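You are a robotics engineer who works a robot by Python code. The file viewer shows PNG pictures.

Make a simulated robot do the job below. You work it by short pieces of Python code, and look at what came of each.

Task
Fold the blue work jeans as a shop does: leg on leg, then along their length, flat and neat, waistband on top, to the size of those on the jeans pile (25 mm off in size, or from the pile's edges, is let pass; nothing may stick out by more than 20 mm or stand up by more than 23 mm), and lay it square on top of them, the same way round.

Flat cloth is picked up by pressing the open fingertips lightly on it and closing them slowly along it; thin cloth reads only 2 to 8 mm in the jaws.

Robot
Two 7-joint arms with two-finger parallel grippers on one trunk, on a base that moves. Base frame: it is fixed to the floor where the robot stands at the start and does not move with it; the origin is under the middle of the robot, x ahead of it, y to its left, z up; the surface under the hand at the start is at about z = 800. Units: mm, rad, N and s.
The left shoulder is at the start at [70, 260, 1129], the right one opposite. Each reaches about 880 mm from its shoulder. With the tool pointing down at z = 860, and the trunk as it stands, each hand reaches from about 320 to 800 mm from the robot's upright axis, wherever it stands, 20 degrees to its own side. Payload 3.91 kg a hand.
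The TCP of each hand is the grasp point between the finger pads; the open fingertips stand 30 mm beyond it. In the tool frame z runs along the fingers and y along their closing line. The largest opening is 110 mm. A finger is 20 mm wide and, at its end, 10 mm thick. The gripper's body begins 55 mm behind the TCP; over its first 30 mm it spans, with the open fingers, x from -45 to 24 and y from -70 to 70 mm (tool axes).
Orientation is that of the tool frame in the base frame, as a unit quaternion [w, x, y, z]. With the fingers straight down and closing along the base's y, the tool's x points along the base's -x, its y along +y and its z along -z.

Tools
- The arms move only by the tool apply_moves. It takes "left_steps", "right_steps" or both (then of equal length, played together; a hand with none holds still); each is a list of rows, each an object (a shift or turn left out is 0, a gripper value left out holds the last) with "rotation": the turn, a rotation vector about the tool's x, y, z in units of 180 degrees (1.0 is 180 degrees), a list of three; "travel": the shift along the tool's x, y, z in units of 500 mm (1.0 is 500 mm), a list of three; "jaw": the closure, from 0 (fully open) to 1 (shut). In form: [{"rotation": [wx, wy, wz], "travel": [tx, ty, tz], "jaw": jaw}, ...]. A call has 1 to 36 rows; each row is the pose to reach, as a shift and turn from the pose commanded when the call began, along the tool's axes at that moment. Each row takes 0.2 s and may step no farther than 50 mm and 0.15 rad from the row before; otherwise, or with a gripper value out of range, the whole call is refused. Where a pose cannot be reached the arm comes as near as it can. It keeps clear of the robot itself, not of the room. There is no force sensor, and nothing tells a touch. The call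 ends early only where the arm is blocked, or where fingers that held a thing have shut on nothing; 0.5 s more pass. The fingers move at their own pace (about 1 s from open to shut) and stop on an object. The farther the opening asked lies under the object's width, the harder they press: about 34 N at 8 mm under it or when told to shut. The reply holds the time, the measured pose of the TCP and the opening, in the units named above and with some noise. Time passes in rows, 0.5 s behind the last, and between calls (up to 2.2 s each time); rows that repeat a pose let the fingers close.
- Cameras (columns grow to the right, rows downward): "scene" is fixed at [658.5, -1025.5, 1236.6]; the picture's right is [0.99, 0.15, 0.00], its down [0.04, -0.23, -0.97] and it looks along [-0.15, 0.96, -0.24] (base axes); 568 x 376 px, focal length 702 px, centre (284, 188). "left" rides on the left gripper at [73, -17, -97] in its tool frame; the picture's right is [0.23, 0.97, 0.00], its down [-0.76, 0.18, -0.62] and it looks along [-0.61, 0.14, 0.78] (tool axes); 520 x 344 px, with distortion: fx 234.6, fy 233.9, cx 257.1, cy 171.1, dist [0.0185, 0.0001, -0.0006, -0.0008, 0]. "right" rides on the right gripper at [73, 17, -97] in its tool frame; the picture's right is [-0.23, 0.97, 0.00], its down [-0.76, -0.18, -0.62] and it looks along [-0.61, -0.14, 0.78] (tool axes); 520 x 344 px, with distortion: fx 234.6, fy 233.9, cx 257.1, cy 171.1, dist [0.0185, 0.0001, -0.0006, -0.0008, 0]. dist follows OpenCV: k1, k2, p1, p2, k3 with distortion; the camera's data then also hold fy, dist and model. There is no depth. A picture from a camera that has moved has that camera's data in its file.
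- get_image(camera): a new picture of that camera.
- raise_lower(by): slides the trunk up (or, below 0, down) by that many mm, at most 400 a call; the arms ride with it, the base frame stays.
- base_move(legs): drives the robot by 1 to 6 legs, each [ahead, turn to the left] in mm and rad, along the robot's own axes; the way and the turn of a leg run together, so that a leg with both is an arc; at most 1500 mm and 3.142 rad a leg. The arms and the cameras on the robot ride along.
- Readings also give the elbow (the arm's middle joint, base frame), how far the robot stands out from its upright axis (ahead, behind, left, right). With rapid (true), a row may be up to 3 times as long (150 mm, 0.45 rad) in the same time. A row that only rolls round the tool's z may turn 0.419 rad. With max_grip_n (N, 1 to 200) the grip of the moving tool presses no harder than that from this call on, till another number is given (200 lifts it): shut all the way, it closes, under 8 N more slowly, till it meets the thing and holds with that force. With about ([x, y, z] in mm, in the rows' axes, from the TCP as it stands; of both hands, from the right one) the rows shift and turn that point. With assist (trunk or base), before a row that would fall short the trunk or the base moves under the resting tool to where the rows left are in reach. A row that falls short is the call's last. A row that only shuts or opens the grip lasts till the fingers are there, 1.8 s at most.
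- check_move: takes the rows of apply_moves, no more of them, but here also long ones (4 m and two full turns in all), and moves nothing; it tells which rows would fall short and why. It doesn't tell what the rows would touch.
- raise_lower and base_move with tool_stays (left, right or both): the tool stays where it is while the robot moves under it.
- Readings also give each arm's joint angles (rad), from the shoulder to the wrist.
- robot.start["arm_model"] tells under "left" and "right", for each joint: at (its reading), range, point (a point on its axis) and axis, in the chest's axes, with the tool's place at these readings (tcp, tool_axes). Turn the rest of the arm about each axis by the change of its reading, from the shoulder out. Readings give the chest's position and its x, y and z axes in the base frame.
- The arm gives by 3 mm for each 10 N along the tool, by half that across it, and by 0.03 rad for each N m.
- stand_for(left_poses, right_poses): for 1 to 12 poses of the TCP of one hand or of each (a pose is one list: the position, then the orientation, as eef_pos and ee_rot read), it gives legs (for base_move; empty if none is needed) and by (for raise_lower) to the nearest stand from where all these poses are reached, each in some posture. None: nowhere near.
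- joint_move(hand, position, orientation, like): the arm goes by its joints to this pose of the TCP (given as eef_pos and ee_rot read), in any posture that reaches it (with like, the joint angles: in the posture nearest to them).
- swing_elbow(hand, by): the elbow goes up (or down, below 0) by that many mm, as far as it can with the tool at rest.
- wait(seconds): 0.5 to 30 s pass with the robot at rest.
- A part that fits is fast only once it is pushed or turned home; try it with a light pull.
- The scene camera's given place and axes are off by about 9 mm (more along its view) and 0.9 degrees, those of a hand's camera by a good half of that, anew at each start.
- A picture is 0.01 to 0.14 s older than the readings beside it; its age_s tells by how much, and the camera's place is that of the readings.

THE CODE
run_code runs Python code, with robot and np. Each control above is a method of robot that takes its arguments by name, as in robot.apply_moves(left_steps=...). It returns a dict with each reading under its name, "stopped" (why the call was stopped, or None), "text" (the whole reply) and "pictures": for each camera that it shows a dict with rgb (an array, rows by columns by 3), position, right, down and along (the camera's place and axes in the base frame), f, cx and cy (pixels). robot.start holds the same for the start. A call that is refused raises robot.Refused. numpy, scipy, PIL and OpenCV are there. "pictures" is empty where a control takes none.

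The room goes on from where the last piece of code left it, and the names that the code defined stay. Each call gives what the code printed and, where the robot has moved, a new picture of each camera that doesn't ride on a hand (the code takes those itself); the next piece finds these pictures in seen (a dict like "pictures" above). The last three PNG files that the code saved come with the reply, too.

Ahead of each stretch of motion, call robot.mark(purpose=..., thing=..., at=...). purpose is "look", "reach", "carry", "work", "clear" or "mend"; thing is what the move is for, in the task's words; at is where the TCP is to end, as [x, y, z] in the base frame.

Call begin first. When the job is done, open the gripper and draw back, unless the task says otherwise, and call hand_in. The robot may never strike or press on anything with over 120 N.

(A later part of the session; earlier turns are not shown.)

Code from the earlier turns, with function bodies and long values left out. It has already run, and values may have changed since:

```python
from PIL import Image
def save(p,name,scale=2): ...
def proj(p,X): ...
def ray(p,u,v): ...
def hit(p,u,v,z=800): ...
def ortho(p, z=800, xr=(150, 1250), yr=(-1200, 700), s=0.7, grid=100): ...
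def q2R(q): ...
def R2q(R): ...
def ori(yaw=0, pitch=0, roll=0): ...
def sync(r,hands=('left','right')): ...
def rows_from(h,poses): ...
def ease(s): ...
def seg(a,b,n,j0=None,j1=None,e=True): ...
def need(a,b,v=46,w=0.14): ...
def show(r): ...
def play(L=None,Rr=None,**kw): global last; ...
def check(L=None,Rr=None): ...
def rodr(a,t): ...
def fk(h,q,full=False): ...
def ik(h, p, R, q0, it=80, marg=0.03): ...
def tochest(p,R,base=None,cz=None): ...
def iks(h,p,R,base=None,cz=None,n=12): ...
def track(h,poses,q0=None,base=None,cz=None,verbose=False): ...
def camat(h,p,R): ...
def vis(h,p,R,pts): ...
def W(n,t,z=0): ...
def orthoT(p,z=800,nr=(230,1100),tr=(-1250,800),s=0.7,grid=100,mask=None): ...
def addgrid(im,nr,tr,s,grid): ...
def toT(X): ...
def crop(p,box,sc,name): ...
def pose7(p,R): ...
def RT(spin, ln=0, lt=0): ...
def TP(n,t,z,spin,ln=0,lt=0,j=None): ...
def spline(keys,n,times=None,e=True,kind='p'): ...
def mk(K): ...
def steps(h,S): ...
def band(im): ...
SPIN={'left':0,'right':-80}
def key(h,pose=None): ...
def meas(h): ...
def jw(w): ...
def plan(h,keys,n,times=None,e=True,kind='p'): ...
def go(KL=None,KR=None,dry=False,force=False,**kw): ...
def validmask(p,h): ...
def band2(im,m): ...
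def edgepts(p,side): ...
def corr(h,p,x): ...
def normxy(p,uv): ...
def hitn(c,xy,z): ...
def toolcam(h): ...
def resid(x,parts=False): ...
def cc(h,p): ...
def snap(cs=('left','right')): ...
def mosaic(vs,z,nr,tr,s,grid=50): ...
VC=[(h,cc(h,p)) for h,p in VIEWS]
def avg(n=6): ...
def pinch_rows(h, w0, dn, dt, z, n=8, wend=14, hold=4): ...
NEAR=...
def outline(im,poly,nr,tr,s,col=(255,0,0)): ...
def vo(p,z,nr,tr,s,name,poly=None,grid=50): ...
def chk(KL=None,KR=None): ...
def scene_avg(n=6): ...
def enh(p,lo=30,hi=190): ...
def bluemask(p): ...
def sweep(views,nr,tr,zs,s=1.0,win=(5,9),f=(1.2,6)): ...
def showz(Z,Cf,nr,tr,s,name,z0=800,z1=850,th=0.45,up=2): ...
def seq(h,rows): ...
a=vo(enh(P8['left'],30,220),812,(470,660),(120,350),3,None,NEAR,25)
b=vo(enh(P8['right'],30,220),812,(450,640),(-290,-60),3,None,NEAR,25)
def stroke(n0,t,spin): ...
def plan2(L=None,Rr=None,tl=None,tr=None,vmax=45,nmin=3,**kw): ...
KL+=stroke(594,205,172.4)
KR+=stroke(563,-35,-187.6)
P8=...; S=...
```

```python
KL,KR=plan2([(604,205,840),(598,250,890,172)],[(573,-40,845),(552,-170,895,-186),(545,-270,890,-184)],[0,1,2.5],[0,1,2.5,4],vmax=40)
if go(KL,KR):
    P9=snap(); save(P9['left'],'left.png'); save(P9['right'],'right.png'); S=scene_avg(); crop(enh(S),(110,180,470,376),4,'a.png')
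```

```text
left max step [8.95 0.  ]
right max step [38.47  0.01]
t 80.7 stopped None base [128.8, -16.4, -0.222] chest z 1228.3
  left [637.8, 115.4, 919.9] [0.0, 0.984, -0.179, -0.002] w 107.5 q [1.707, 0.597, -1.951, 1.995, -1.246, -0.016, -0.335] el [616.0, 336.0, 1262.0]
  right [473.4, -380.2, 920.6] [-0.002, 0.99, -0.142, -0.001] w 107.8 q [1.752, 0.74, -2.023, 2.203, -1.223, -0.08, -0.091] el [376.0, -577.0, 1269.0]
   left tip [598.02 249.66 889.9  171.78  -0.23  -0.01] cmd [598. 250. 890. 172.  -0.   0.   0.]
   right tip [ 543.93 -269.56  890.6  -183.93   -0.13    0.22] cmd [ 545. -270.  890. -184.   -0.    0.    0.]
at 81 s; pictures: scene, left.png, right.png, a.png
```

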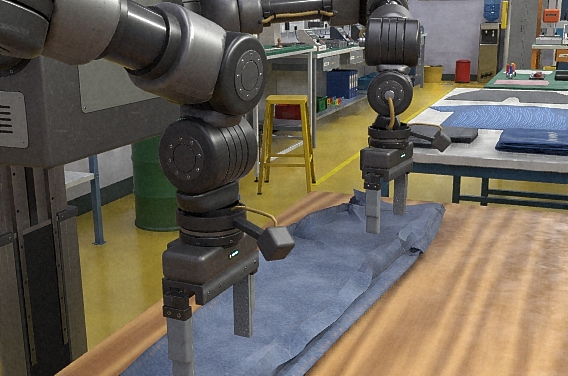

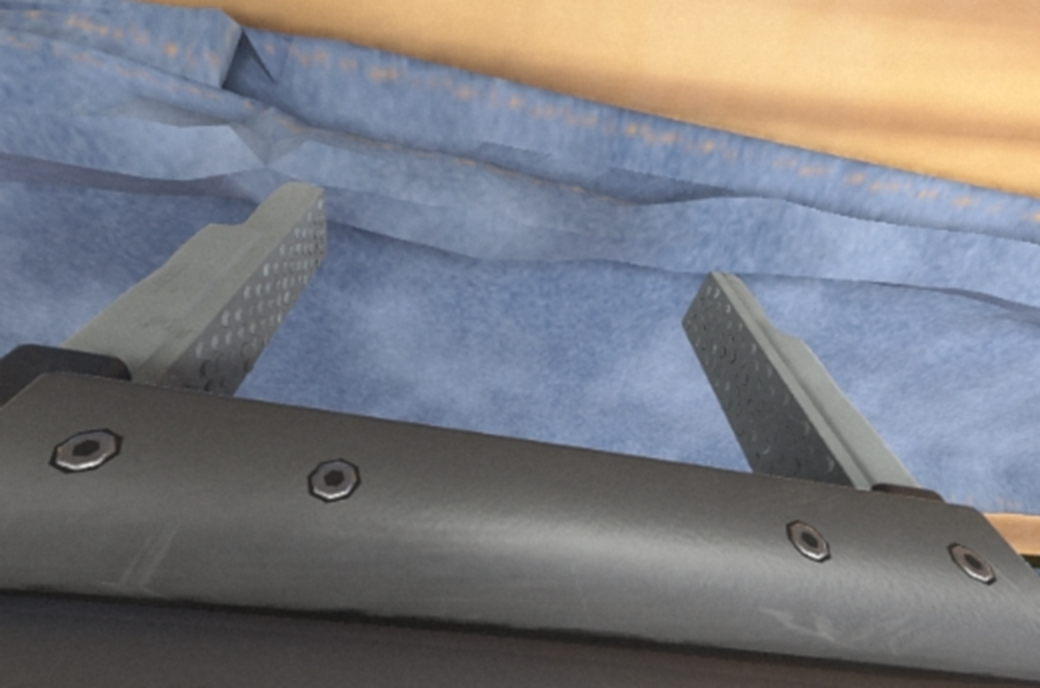

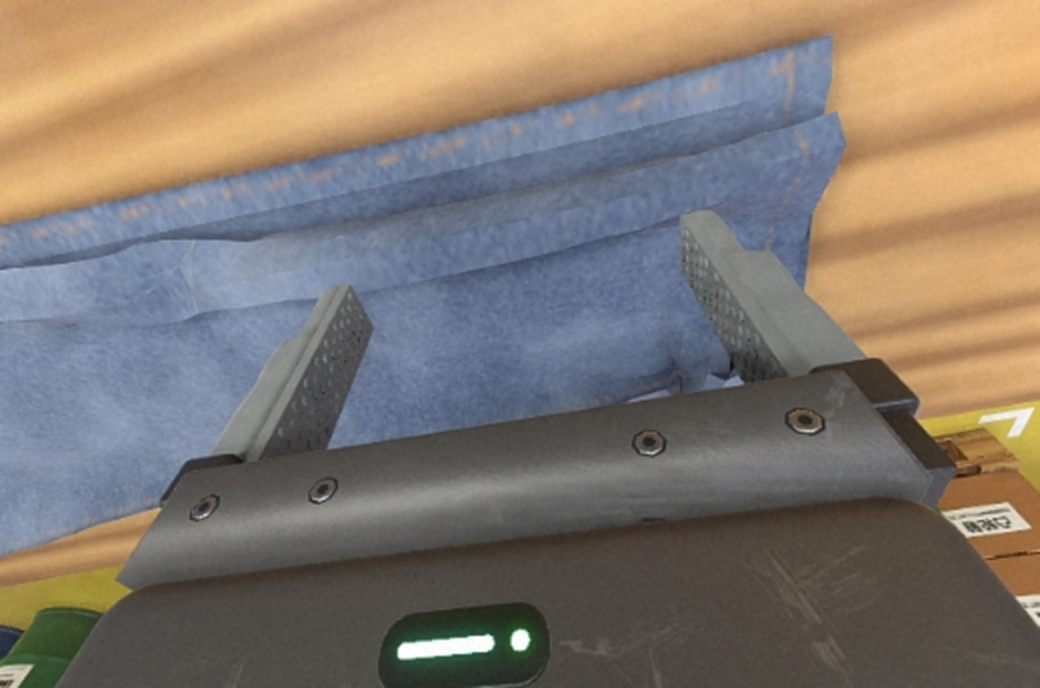

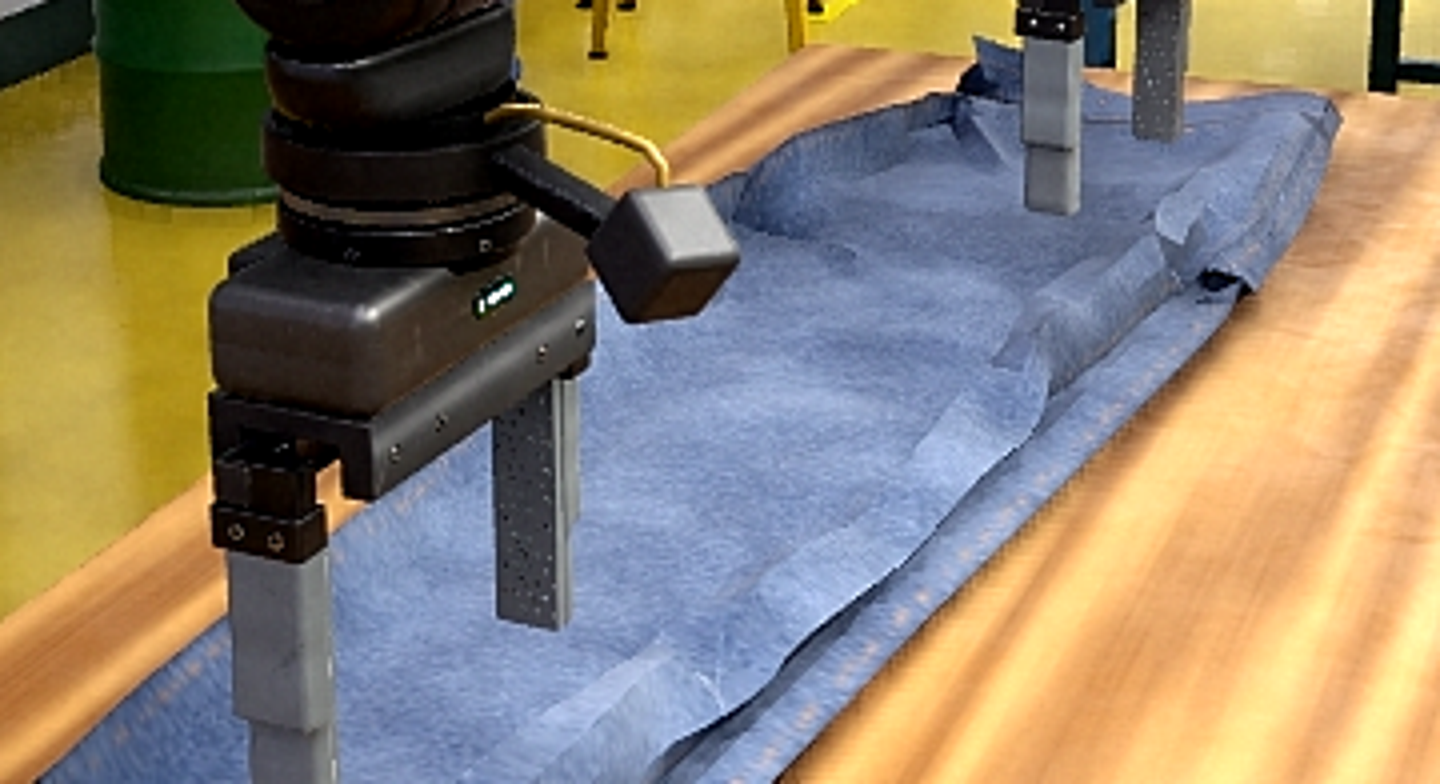

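```python
a=vo(enh(P9['left'],30,220),812,(420,680),(100,450),2,None,NEAR,25); b=vo(enh(P9['right'],30,220),812,(360,620),(-430,-60),2,None,NEAR,25)
Image.fromarray(np.hstack([a,b])).save('c.png')
vo(enh(S),806,(340,680),(-250,780),1.4,'b.png',NEAR)
```

```text
at 81 s; pictures: c.png, b.png
```

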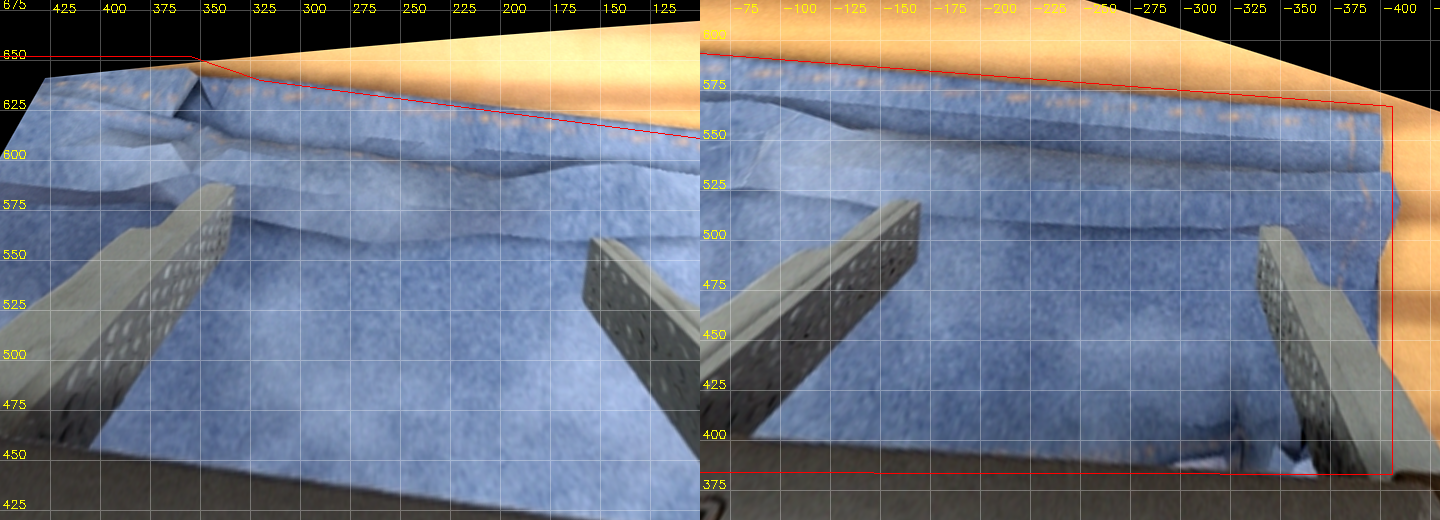

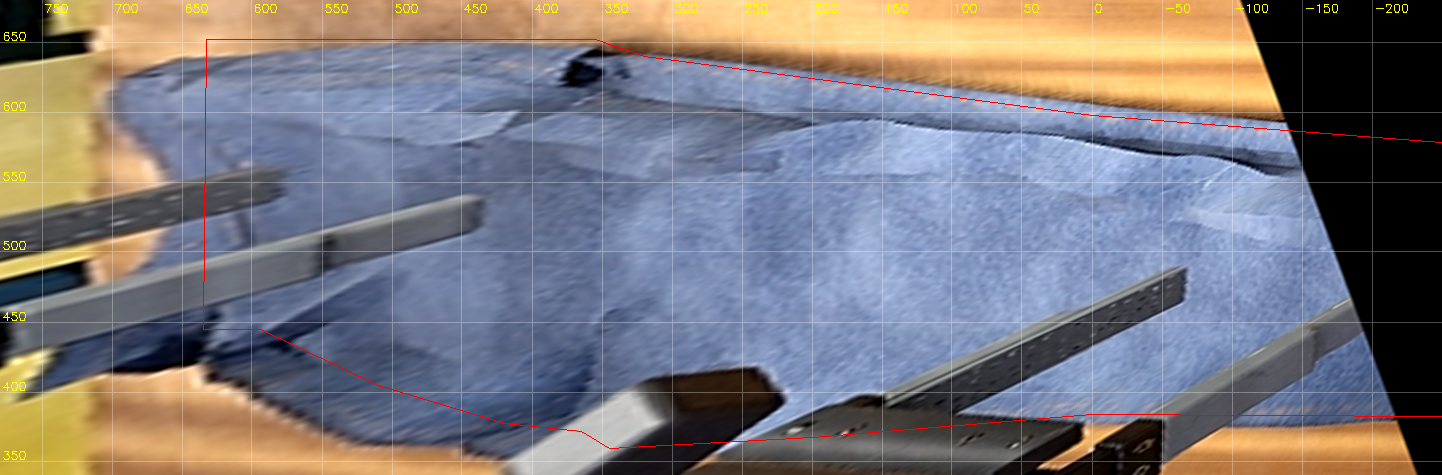

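```python
def stroke2(n0,t,spin,j):
    P_=[(n0-15,823),(n0-12,817),(n0-8,812),(n0-3,808),(n0+3,806),(n0+9,805),(n0+13,805),(n0+13,805)]
    return [np.array([n,t,z,spin,0,0,j]) for n,z in P_]
KL,KR=plan2([(584,275,832,172,0,0,jw(70))],[(524,-275,832,-184,0,0,0)],vmax=20)
KL+=stroke2(600,275,172,jw(70)); KR+=stroke2(540,-275,-184,0)
KL+=spline([KL[-1],(613,277,845,172,0,0,jw(70)),(618,380,905,178,5,0,jw(90)),(610,490,915,180,10,0,0)],11,times=[0,1.2,3,4.8])
KR+=spline([KR[-1],(553,-277,845,-184,0,0,0),(525,-330,890,-182,0,0,jw(90)),(495,-375,905,-180,0,0,jw(70))],11,times=[0,1.2,3,4.8])
if go(KL,KR):
    P9=snap(); save(P9['left'],'left.png'); save(P9['right'],'right.png'); S=scene_avg(); crop(enh(S),(110,180,470,376),4,'a.png')
```

```text
left max step [45.8   0.06]
right max step [27.61  0.01]
t 85.8 stopped None base [128.8, -16.4, -0.222] chest z 1227.5
  left [695.5, 348.8, 944.7] [0.009, 0.99, -0.108, 0.088] w 107.6 q [1.847, 1.19, -2.032, 1.895, -1.21, -0.08, -0.885] el [490.0, 521.0, 1260.0]
  right [402.0, -471.7, 935.7] [0.002, 0.994, -0.108, 0.002] w 69.8 q [1.841, 1.101, -2.061, 2.323, -1.307, -0.084, -0.394] el [256.0, -643.0, 1266.0]
   left tip [609.66 490.04 915.17 179.95  10.15   0.06] cmd [610. 490. 915. 180.  10.   0.   0.]
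   right tip [ 494.05 -374.48  905.7  -180.      0.25   -0.2 ] cmd [ 495.   -375.    905.   -180.     -0.      0.      0.36]
at 86 s; pictures: scene, left.png, right.png, a.png
```

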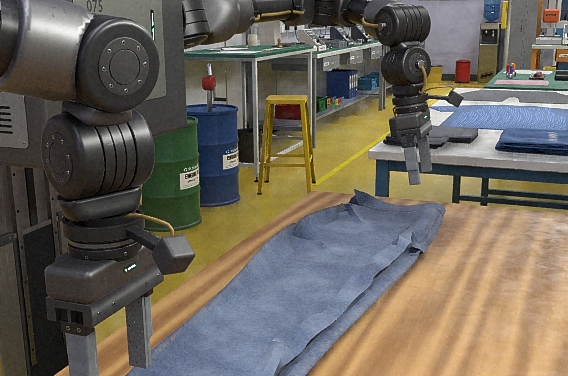

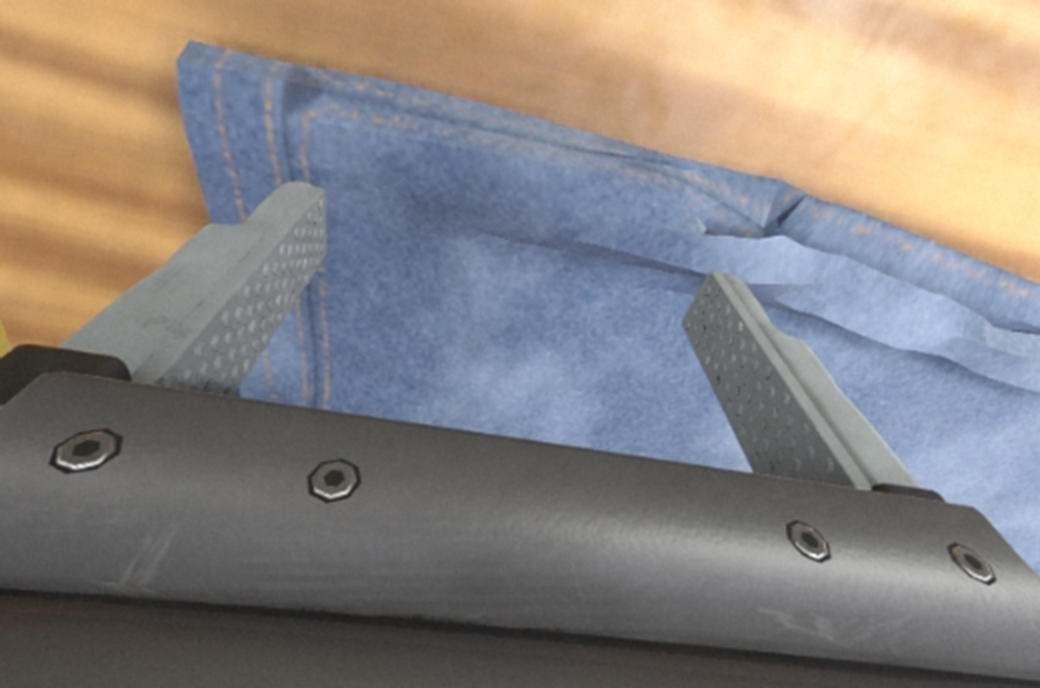

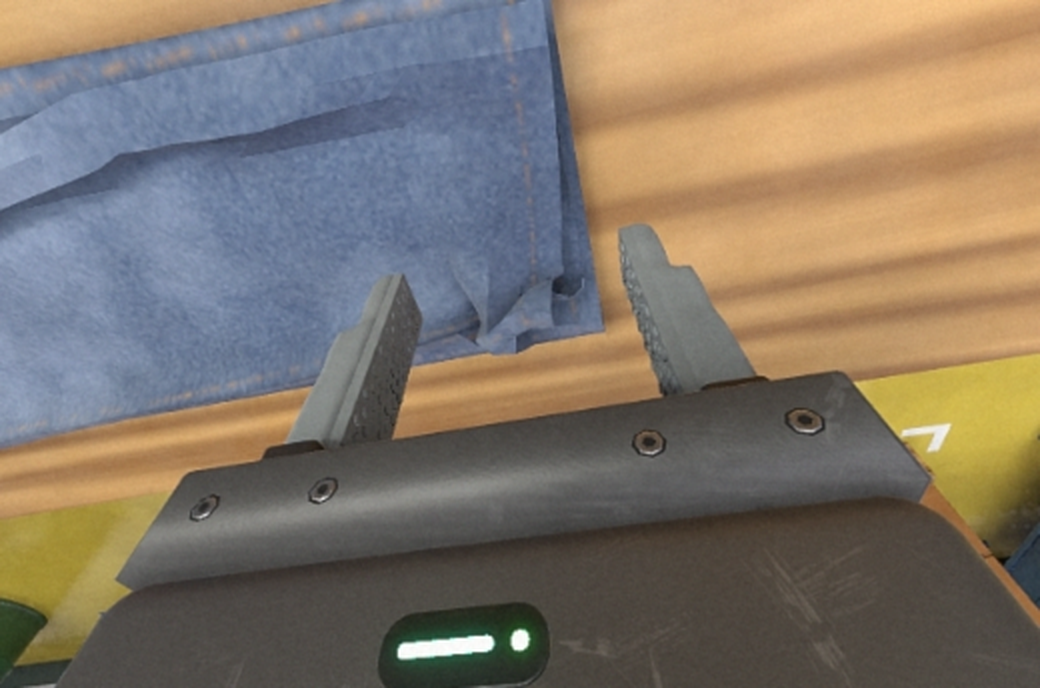

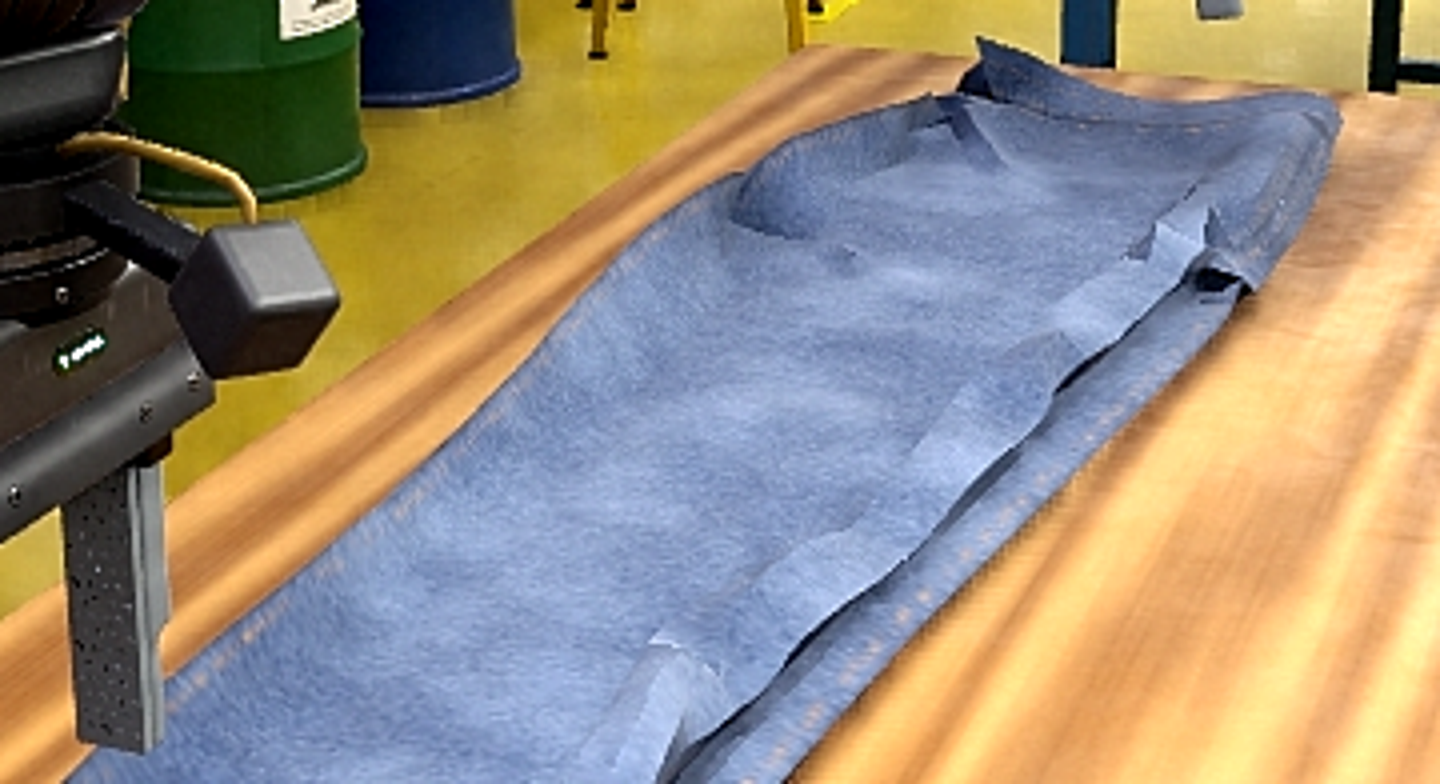

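```python
a=vo(enh(P9['left'],30,220),815,(440,700),(320,680),2,None,NEAR,25); b=vo(enh(P9['right'],30,220),806,(350,610),(-450,-110),2,None,NEAR,25)
Image.fromarray(np.hstack([a,b])).save('c.png')
vo(enh(S),806,(340,680),(-250,800),1.4,'b.png',NEAR)
crop(enh(S,20,170),(270,180,460,280),7,'a.png')
```

```text
at 86 s; pictures: c.png, b.png, a.png
```

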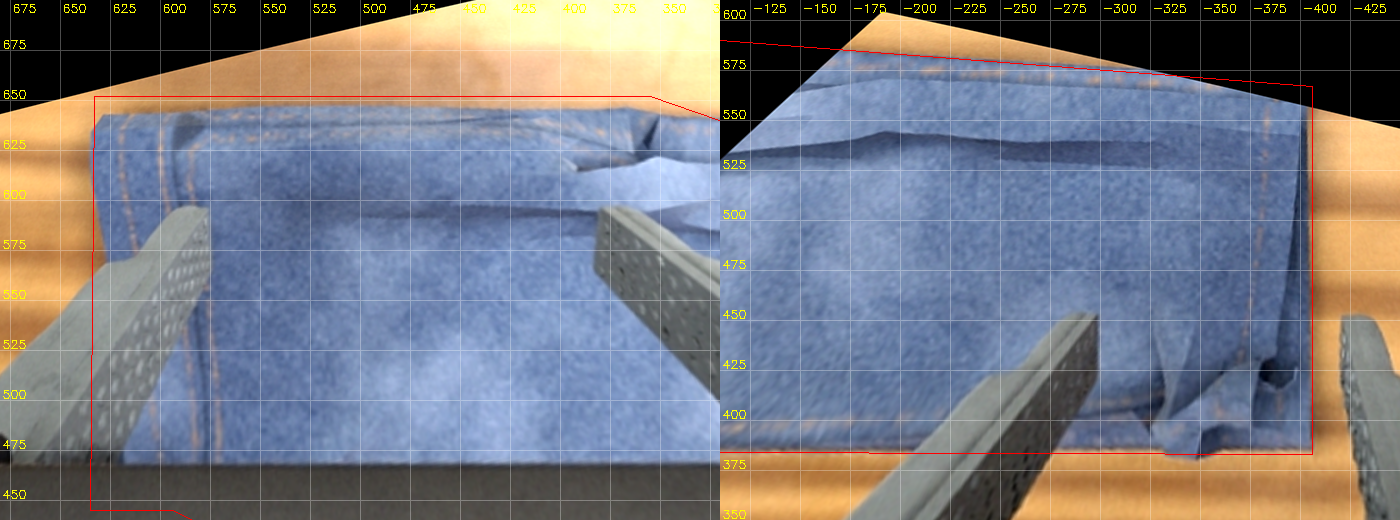

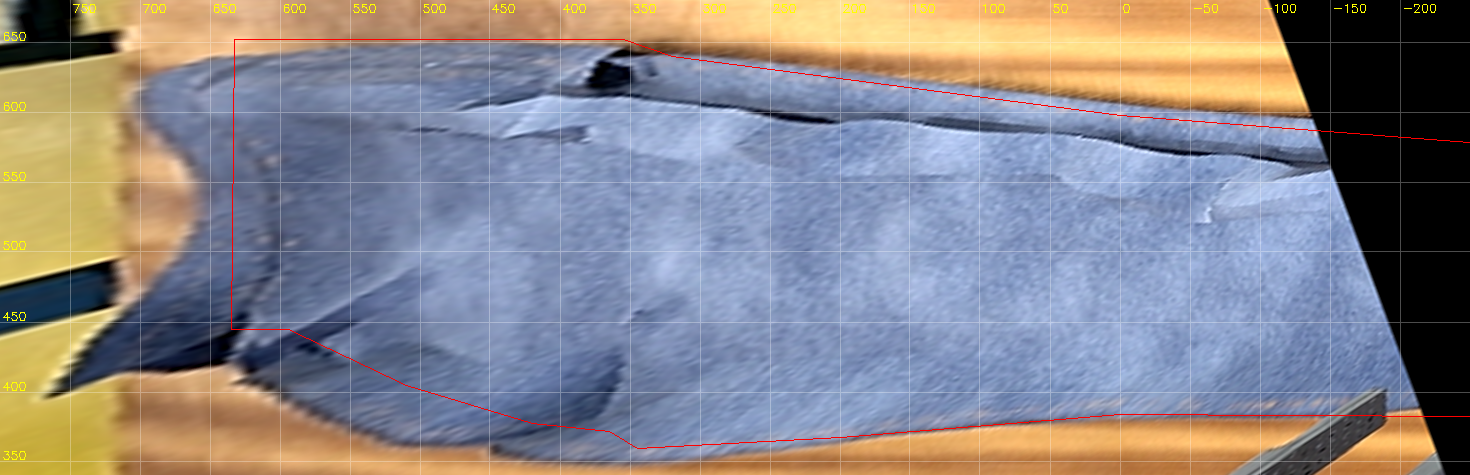

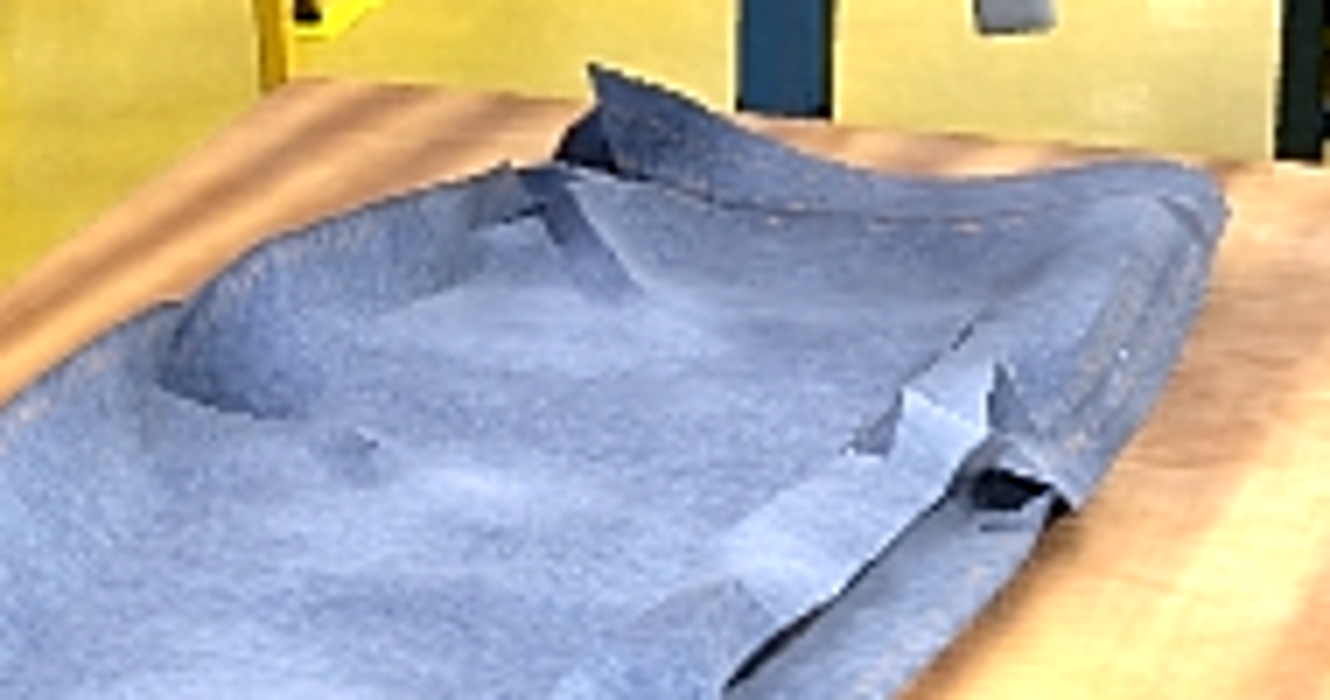

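```python
robot.mark(purpose='work',thing='blue work jeans: press the leg-on-leg fold flat',at=TP(630,557,804,180)[0].tolist())
KL=plan('left',[(628,552,850,180,3,0,0),(631,557,804,180,0,0,0)],7,times=[0,1.3,2.4])
KL+=[KL[-1]]+spline([KL[-1],(631,552,835,180,0,0,0),(631,502,835,180,0,0,0),(632,497,804,180,0,0,0)],9)+[np.array((632,497,804,180,0,0,0.))]
KL+=spline([KL[-1],(628,500,850,180,0,0,0),(560,535,905,180,0,0,0),(490,545,905,180,0,0,0)],9)
KR=plan('right',[(420,-362,860,-180,-8,0,jw(40)),(403,-358,809,-180,-10,0,jw(36))],9,times=[0,1.3,2.4])
KR+=[KR[-1]]*2+spline([KR[-1],(408,-362,850,-180,-10,0,jw(45)),(478,-385,880,-180,0,0,jw(70))],8)
KR+=[KR[-1]]*(len(KL)-len(KR))
if go(KL,KR):
    P9=snap(); save(P9['left'],'left.png'); save(P9['right'],'right.png'); S=scene_avg(); crop(enh(S,20,170),(270,180,460,280),7,'a.png')
```

```text
left max step [49.17  0.04]
right max step [22.85  0.06]
t 91.6 stopped None base [128.8, -16.4, -0.222] chest z 1226.6
  left [595.1, 427.1, 935.4] [-0.001, 0.994, -0.106, 0.001] w 107.6 q [1.895, 1.438, -2.039, 2.014, -1.421, -0.026, -0.998] el [413.0, 569.1, 1238.0]
  right [383.2, -478.4, 910.6] [-0.001, 0.994, -0.109, -0.003] w 70.0 q [1.785, 1.147, -2.093, 2.323, -1.271, -0.15, -0.445] el [241.0, -649.0, 1250.0]
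   left tip [489.56 544.99 905.4  180.23   0.1    0.13] cmd [490. 545. 905. 180.  -0.   0.   0.]
   right tip [ 476.8  -384.91  880.6  -180.12   -0.35    0.08] cmd [ 478.   -385.    880.   -180.     -0.      0.      0.36]
at 92 s; pictures: scene, left.png, right.png, a.png
```

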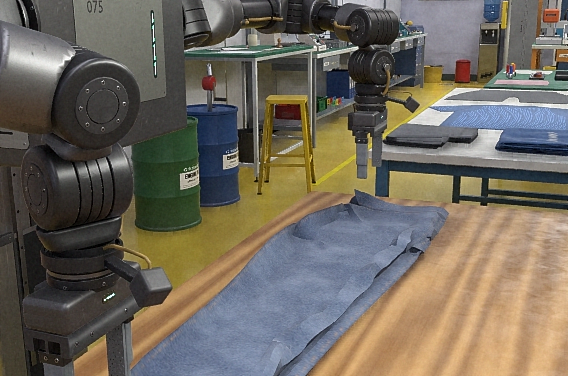

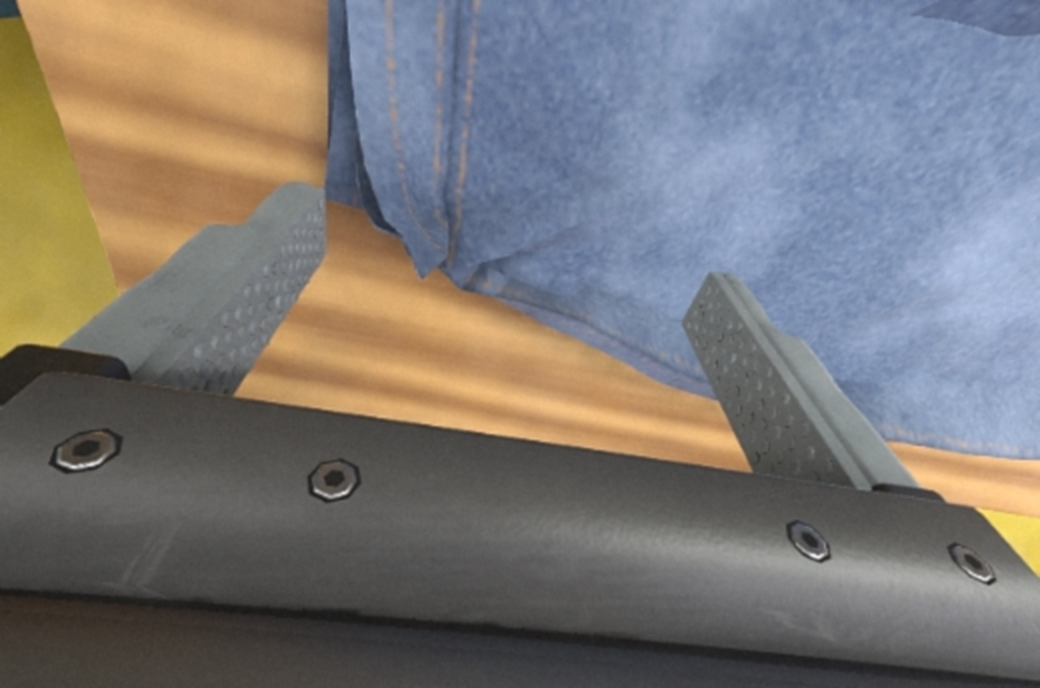

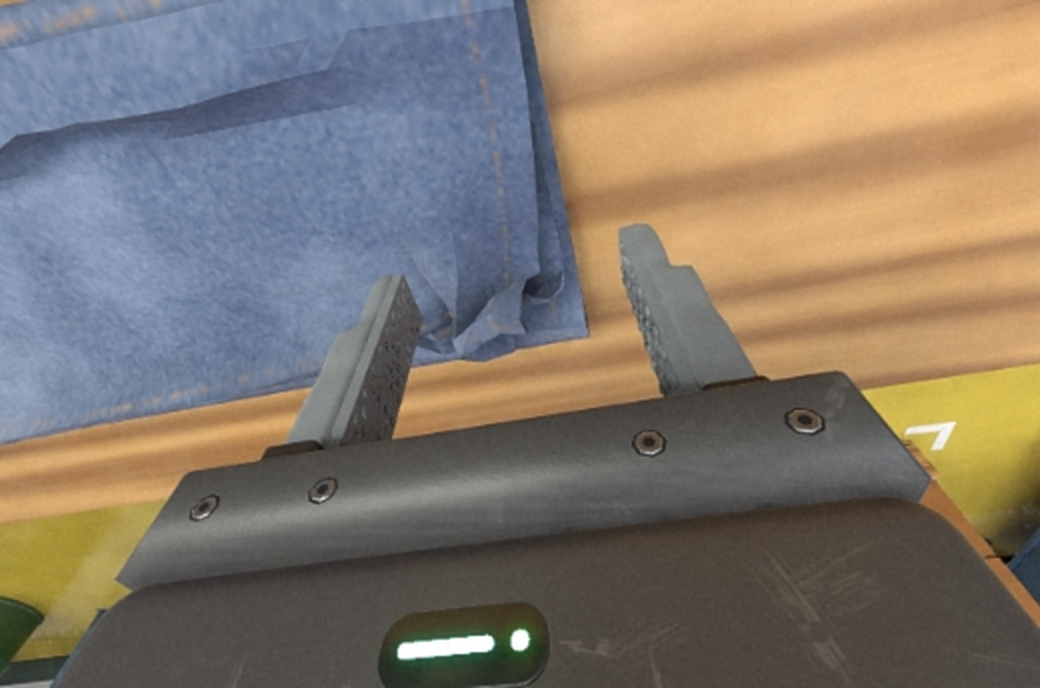

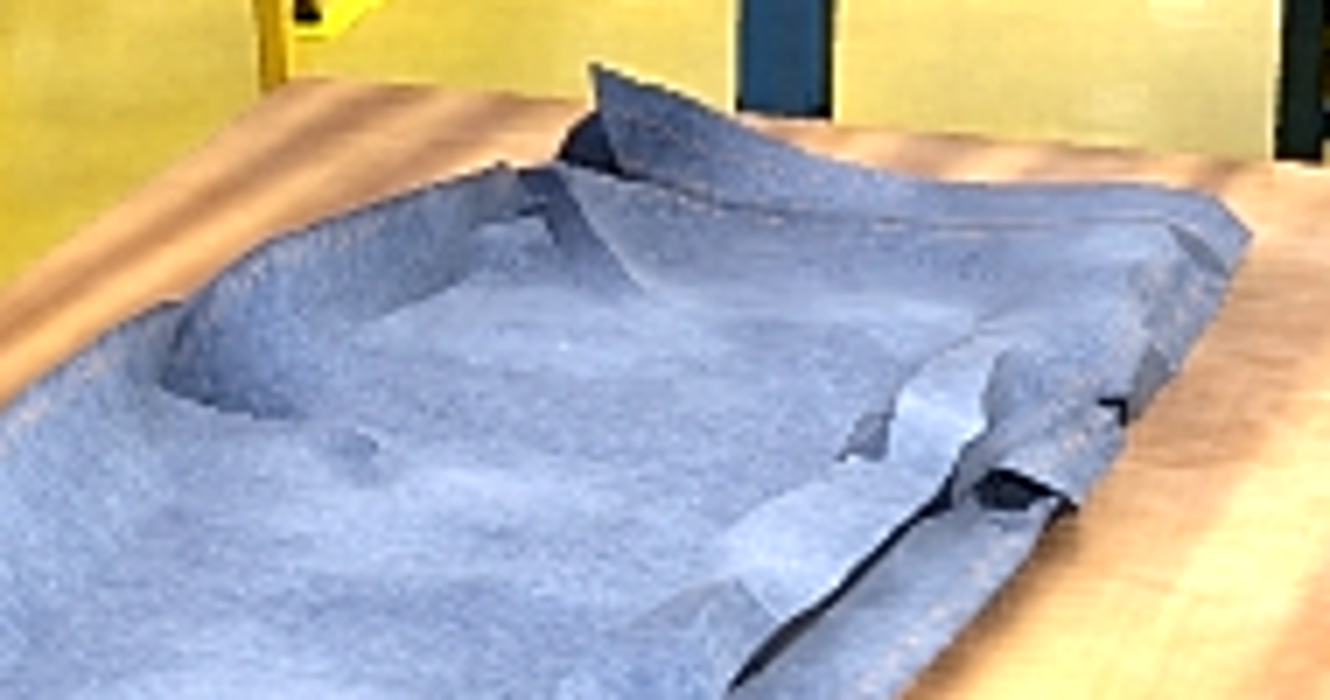

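```python
vo(enh(P9['left'],30,220),825,(350,600),(330,680),3,'c.png',NEAR,25)
def finger_at(n,t,z,spin,w,lt=0,ln=0,side=+1):
    # key that puts the finger on the +t (side=+1) or -t side with its tip centre at n,t,z
    R=RT(spin,ln,lt); y=toT(R.apply([0,1,0.])); y=y*np.sign(y[1])*side
    c=np.array([n,t,z])-y*(w/2+5); return np.r_[c,spin,ln,lt,jw(w)]
ks=[finger_at(478,565,850,170,110,-6),finger_at(474,570,818,170,110,-6),finger_at(466,598,812,170,110,-6),finger_at(461,620,806,170,110,-6)]
KL=plan('left',ks,13,times=[0,2,3,4.2,5.4]); KL+=[KL[-1]]
ks=[KL[-1],finger_at(463,618,845,170,110,-4),finger_at(455,548,845,162,110,0,-5),finger_at(448,542,815,162,110,0,-8),finger_at(428,548,807.5,162,110,0,-10),finger_at(423,549,807,162,110,0,-10)]
KL+=spline(ks,14,times=[0,1,2.6,3.6,4.8,5.4])
KL+=spline([KL[-1],KL[-1]+[5,0,45,0,0,0,0],(500,530,900,180,0,0,0)],6,times=[0,1,2.4])
if go(KL,None):
    P9=snap(); save(P9['left'],'left.png'); S=scene_avg(); crop(enh(S,20,170),(270,180,460,280),7,'a.png')
```

```text
left max step [38.48  0.14]
t 98.9 stopped None base [128.8, -16.4, -0.222] chest z 1227.6
  left [602.9, 410.1, 930.0] [0.001, 0.994, -0.106, -0.003] w 107.6 q [1.85, 1.386, -2.025, 2.011, -1.388, -0.026, -0.949] el [430.0, 561.0, 1241.0]
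  right [383.3, -478.4, 910.5] [-0.001, 0.994, -0.109, -0.003] w 70.0 q [1.782, 1.147, -2.093, 2.321, -1.269, -0.152, -0.447] el [241.0, -648.0, 1250.0]
   left tip [500.6  529.92 900.   180.23  -0.33  -0.15] cmd [500. 530. 900. 180.  -0.  -0.   0.]
   right tip [ 476.9  -384.89  880.5  -180.12   -0.35    0.08] cmd [ 478.   -385.    880.   -180.     -0.      0.      0.36]
at 99 s; pictures: scene, c.png, left.png, a.png
```

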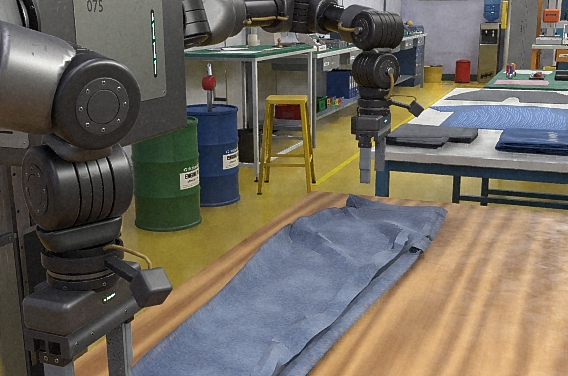

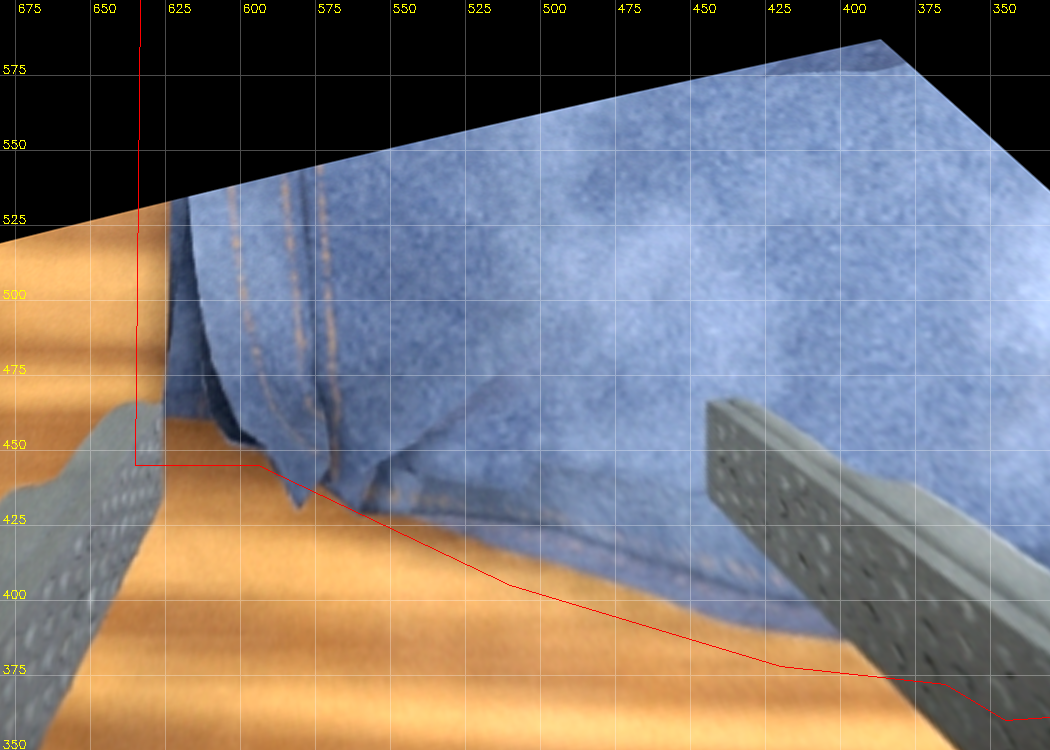

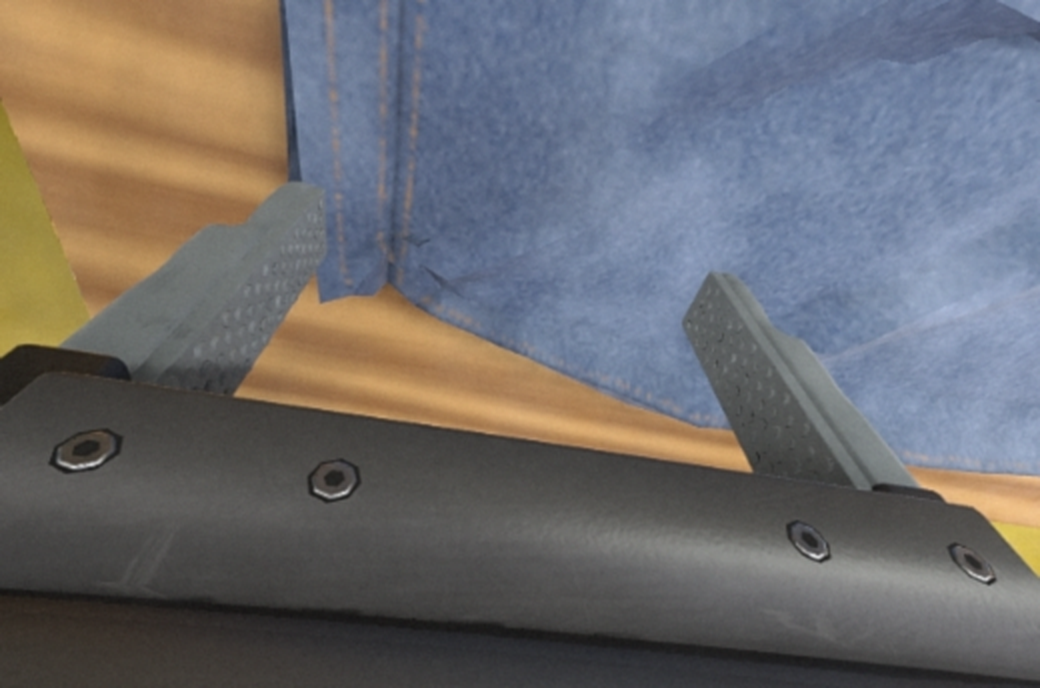

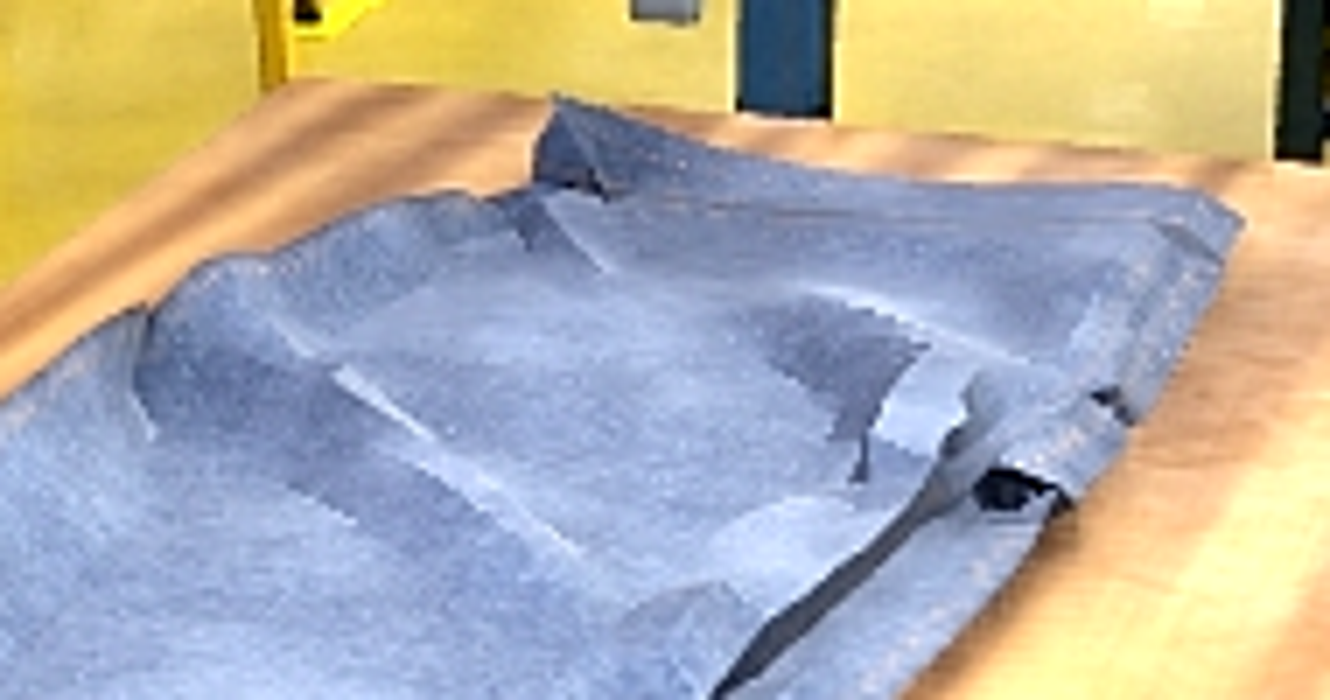

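```python
vo(enh(P9['left'],30,220),812,(320,620),(230,680),3,'c.png',NEAR,25)
A,B=VC[7][1],VC[8][1]
crop(enh(A,10,220),(175,105,345,190),8,'a.png'); crop(enh(B,10,220),(185,35,375,145),7,'b.png')
```

```text
at 99 s; pictures: c.png, a.png, b.png
```

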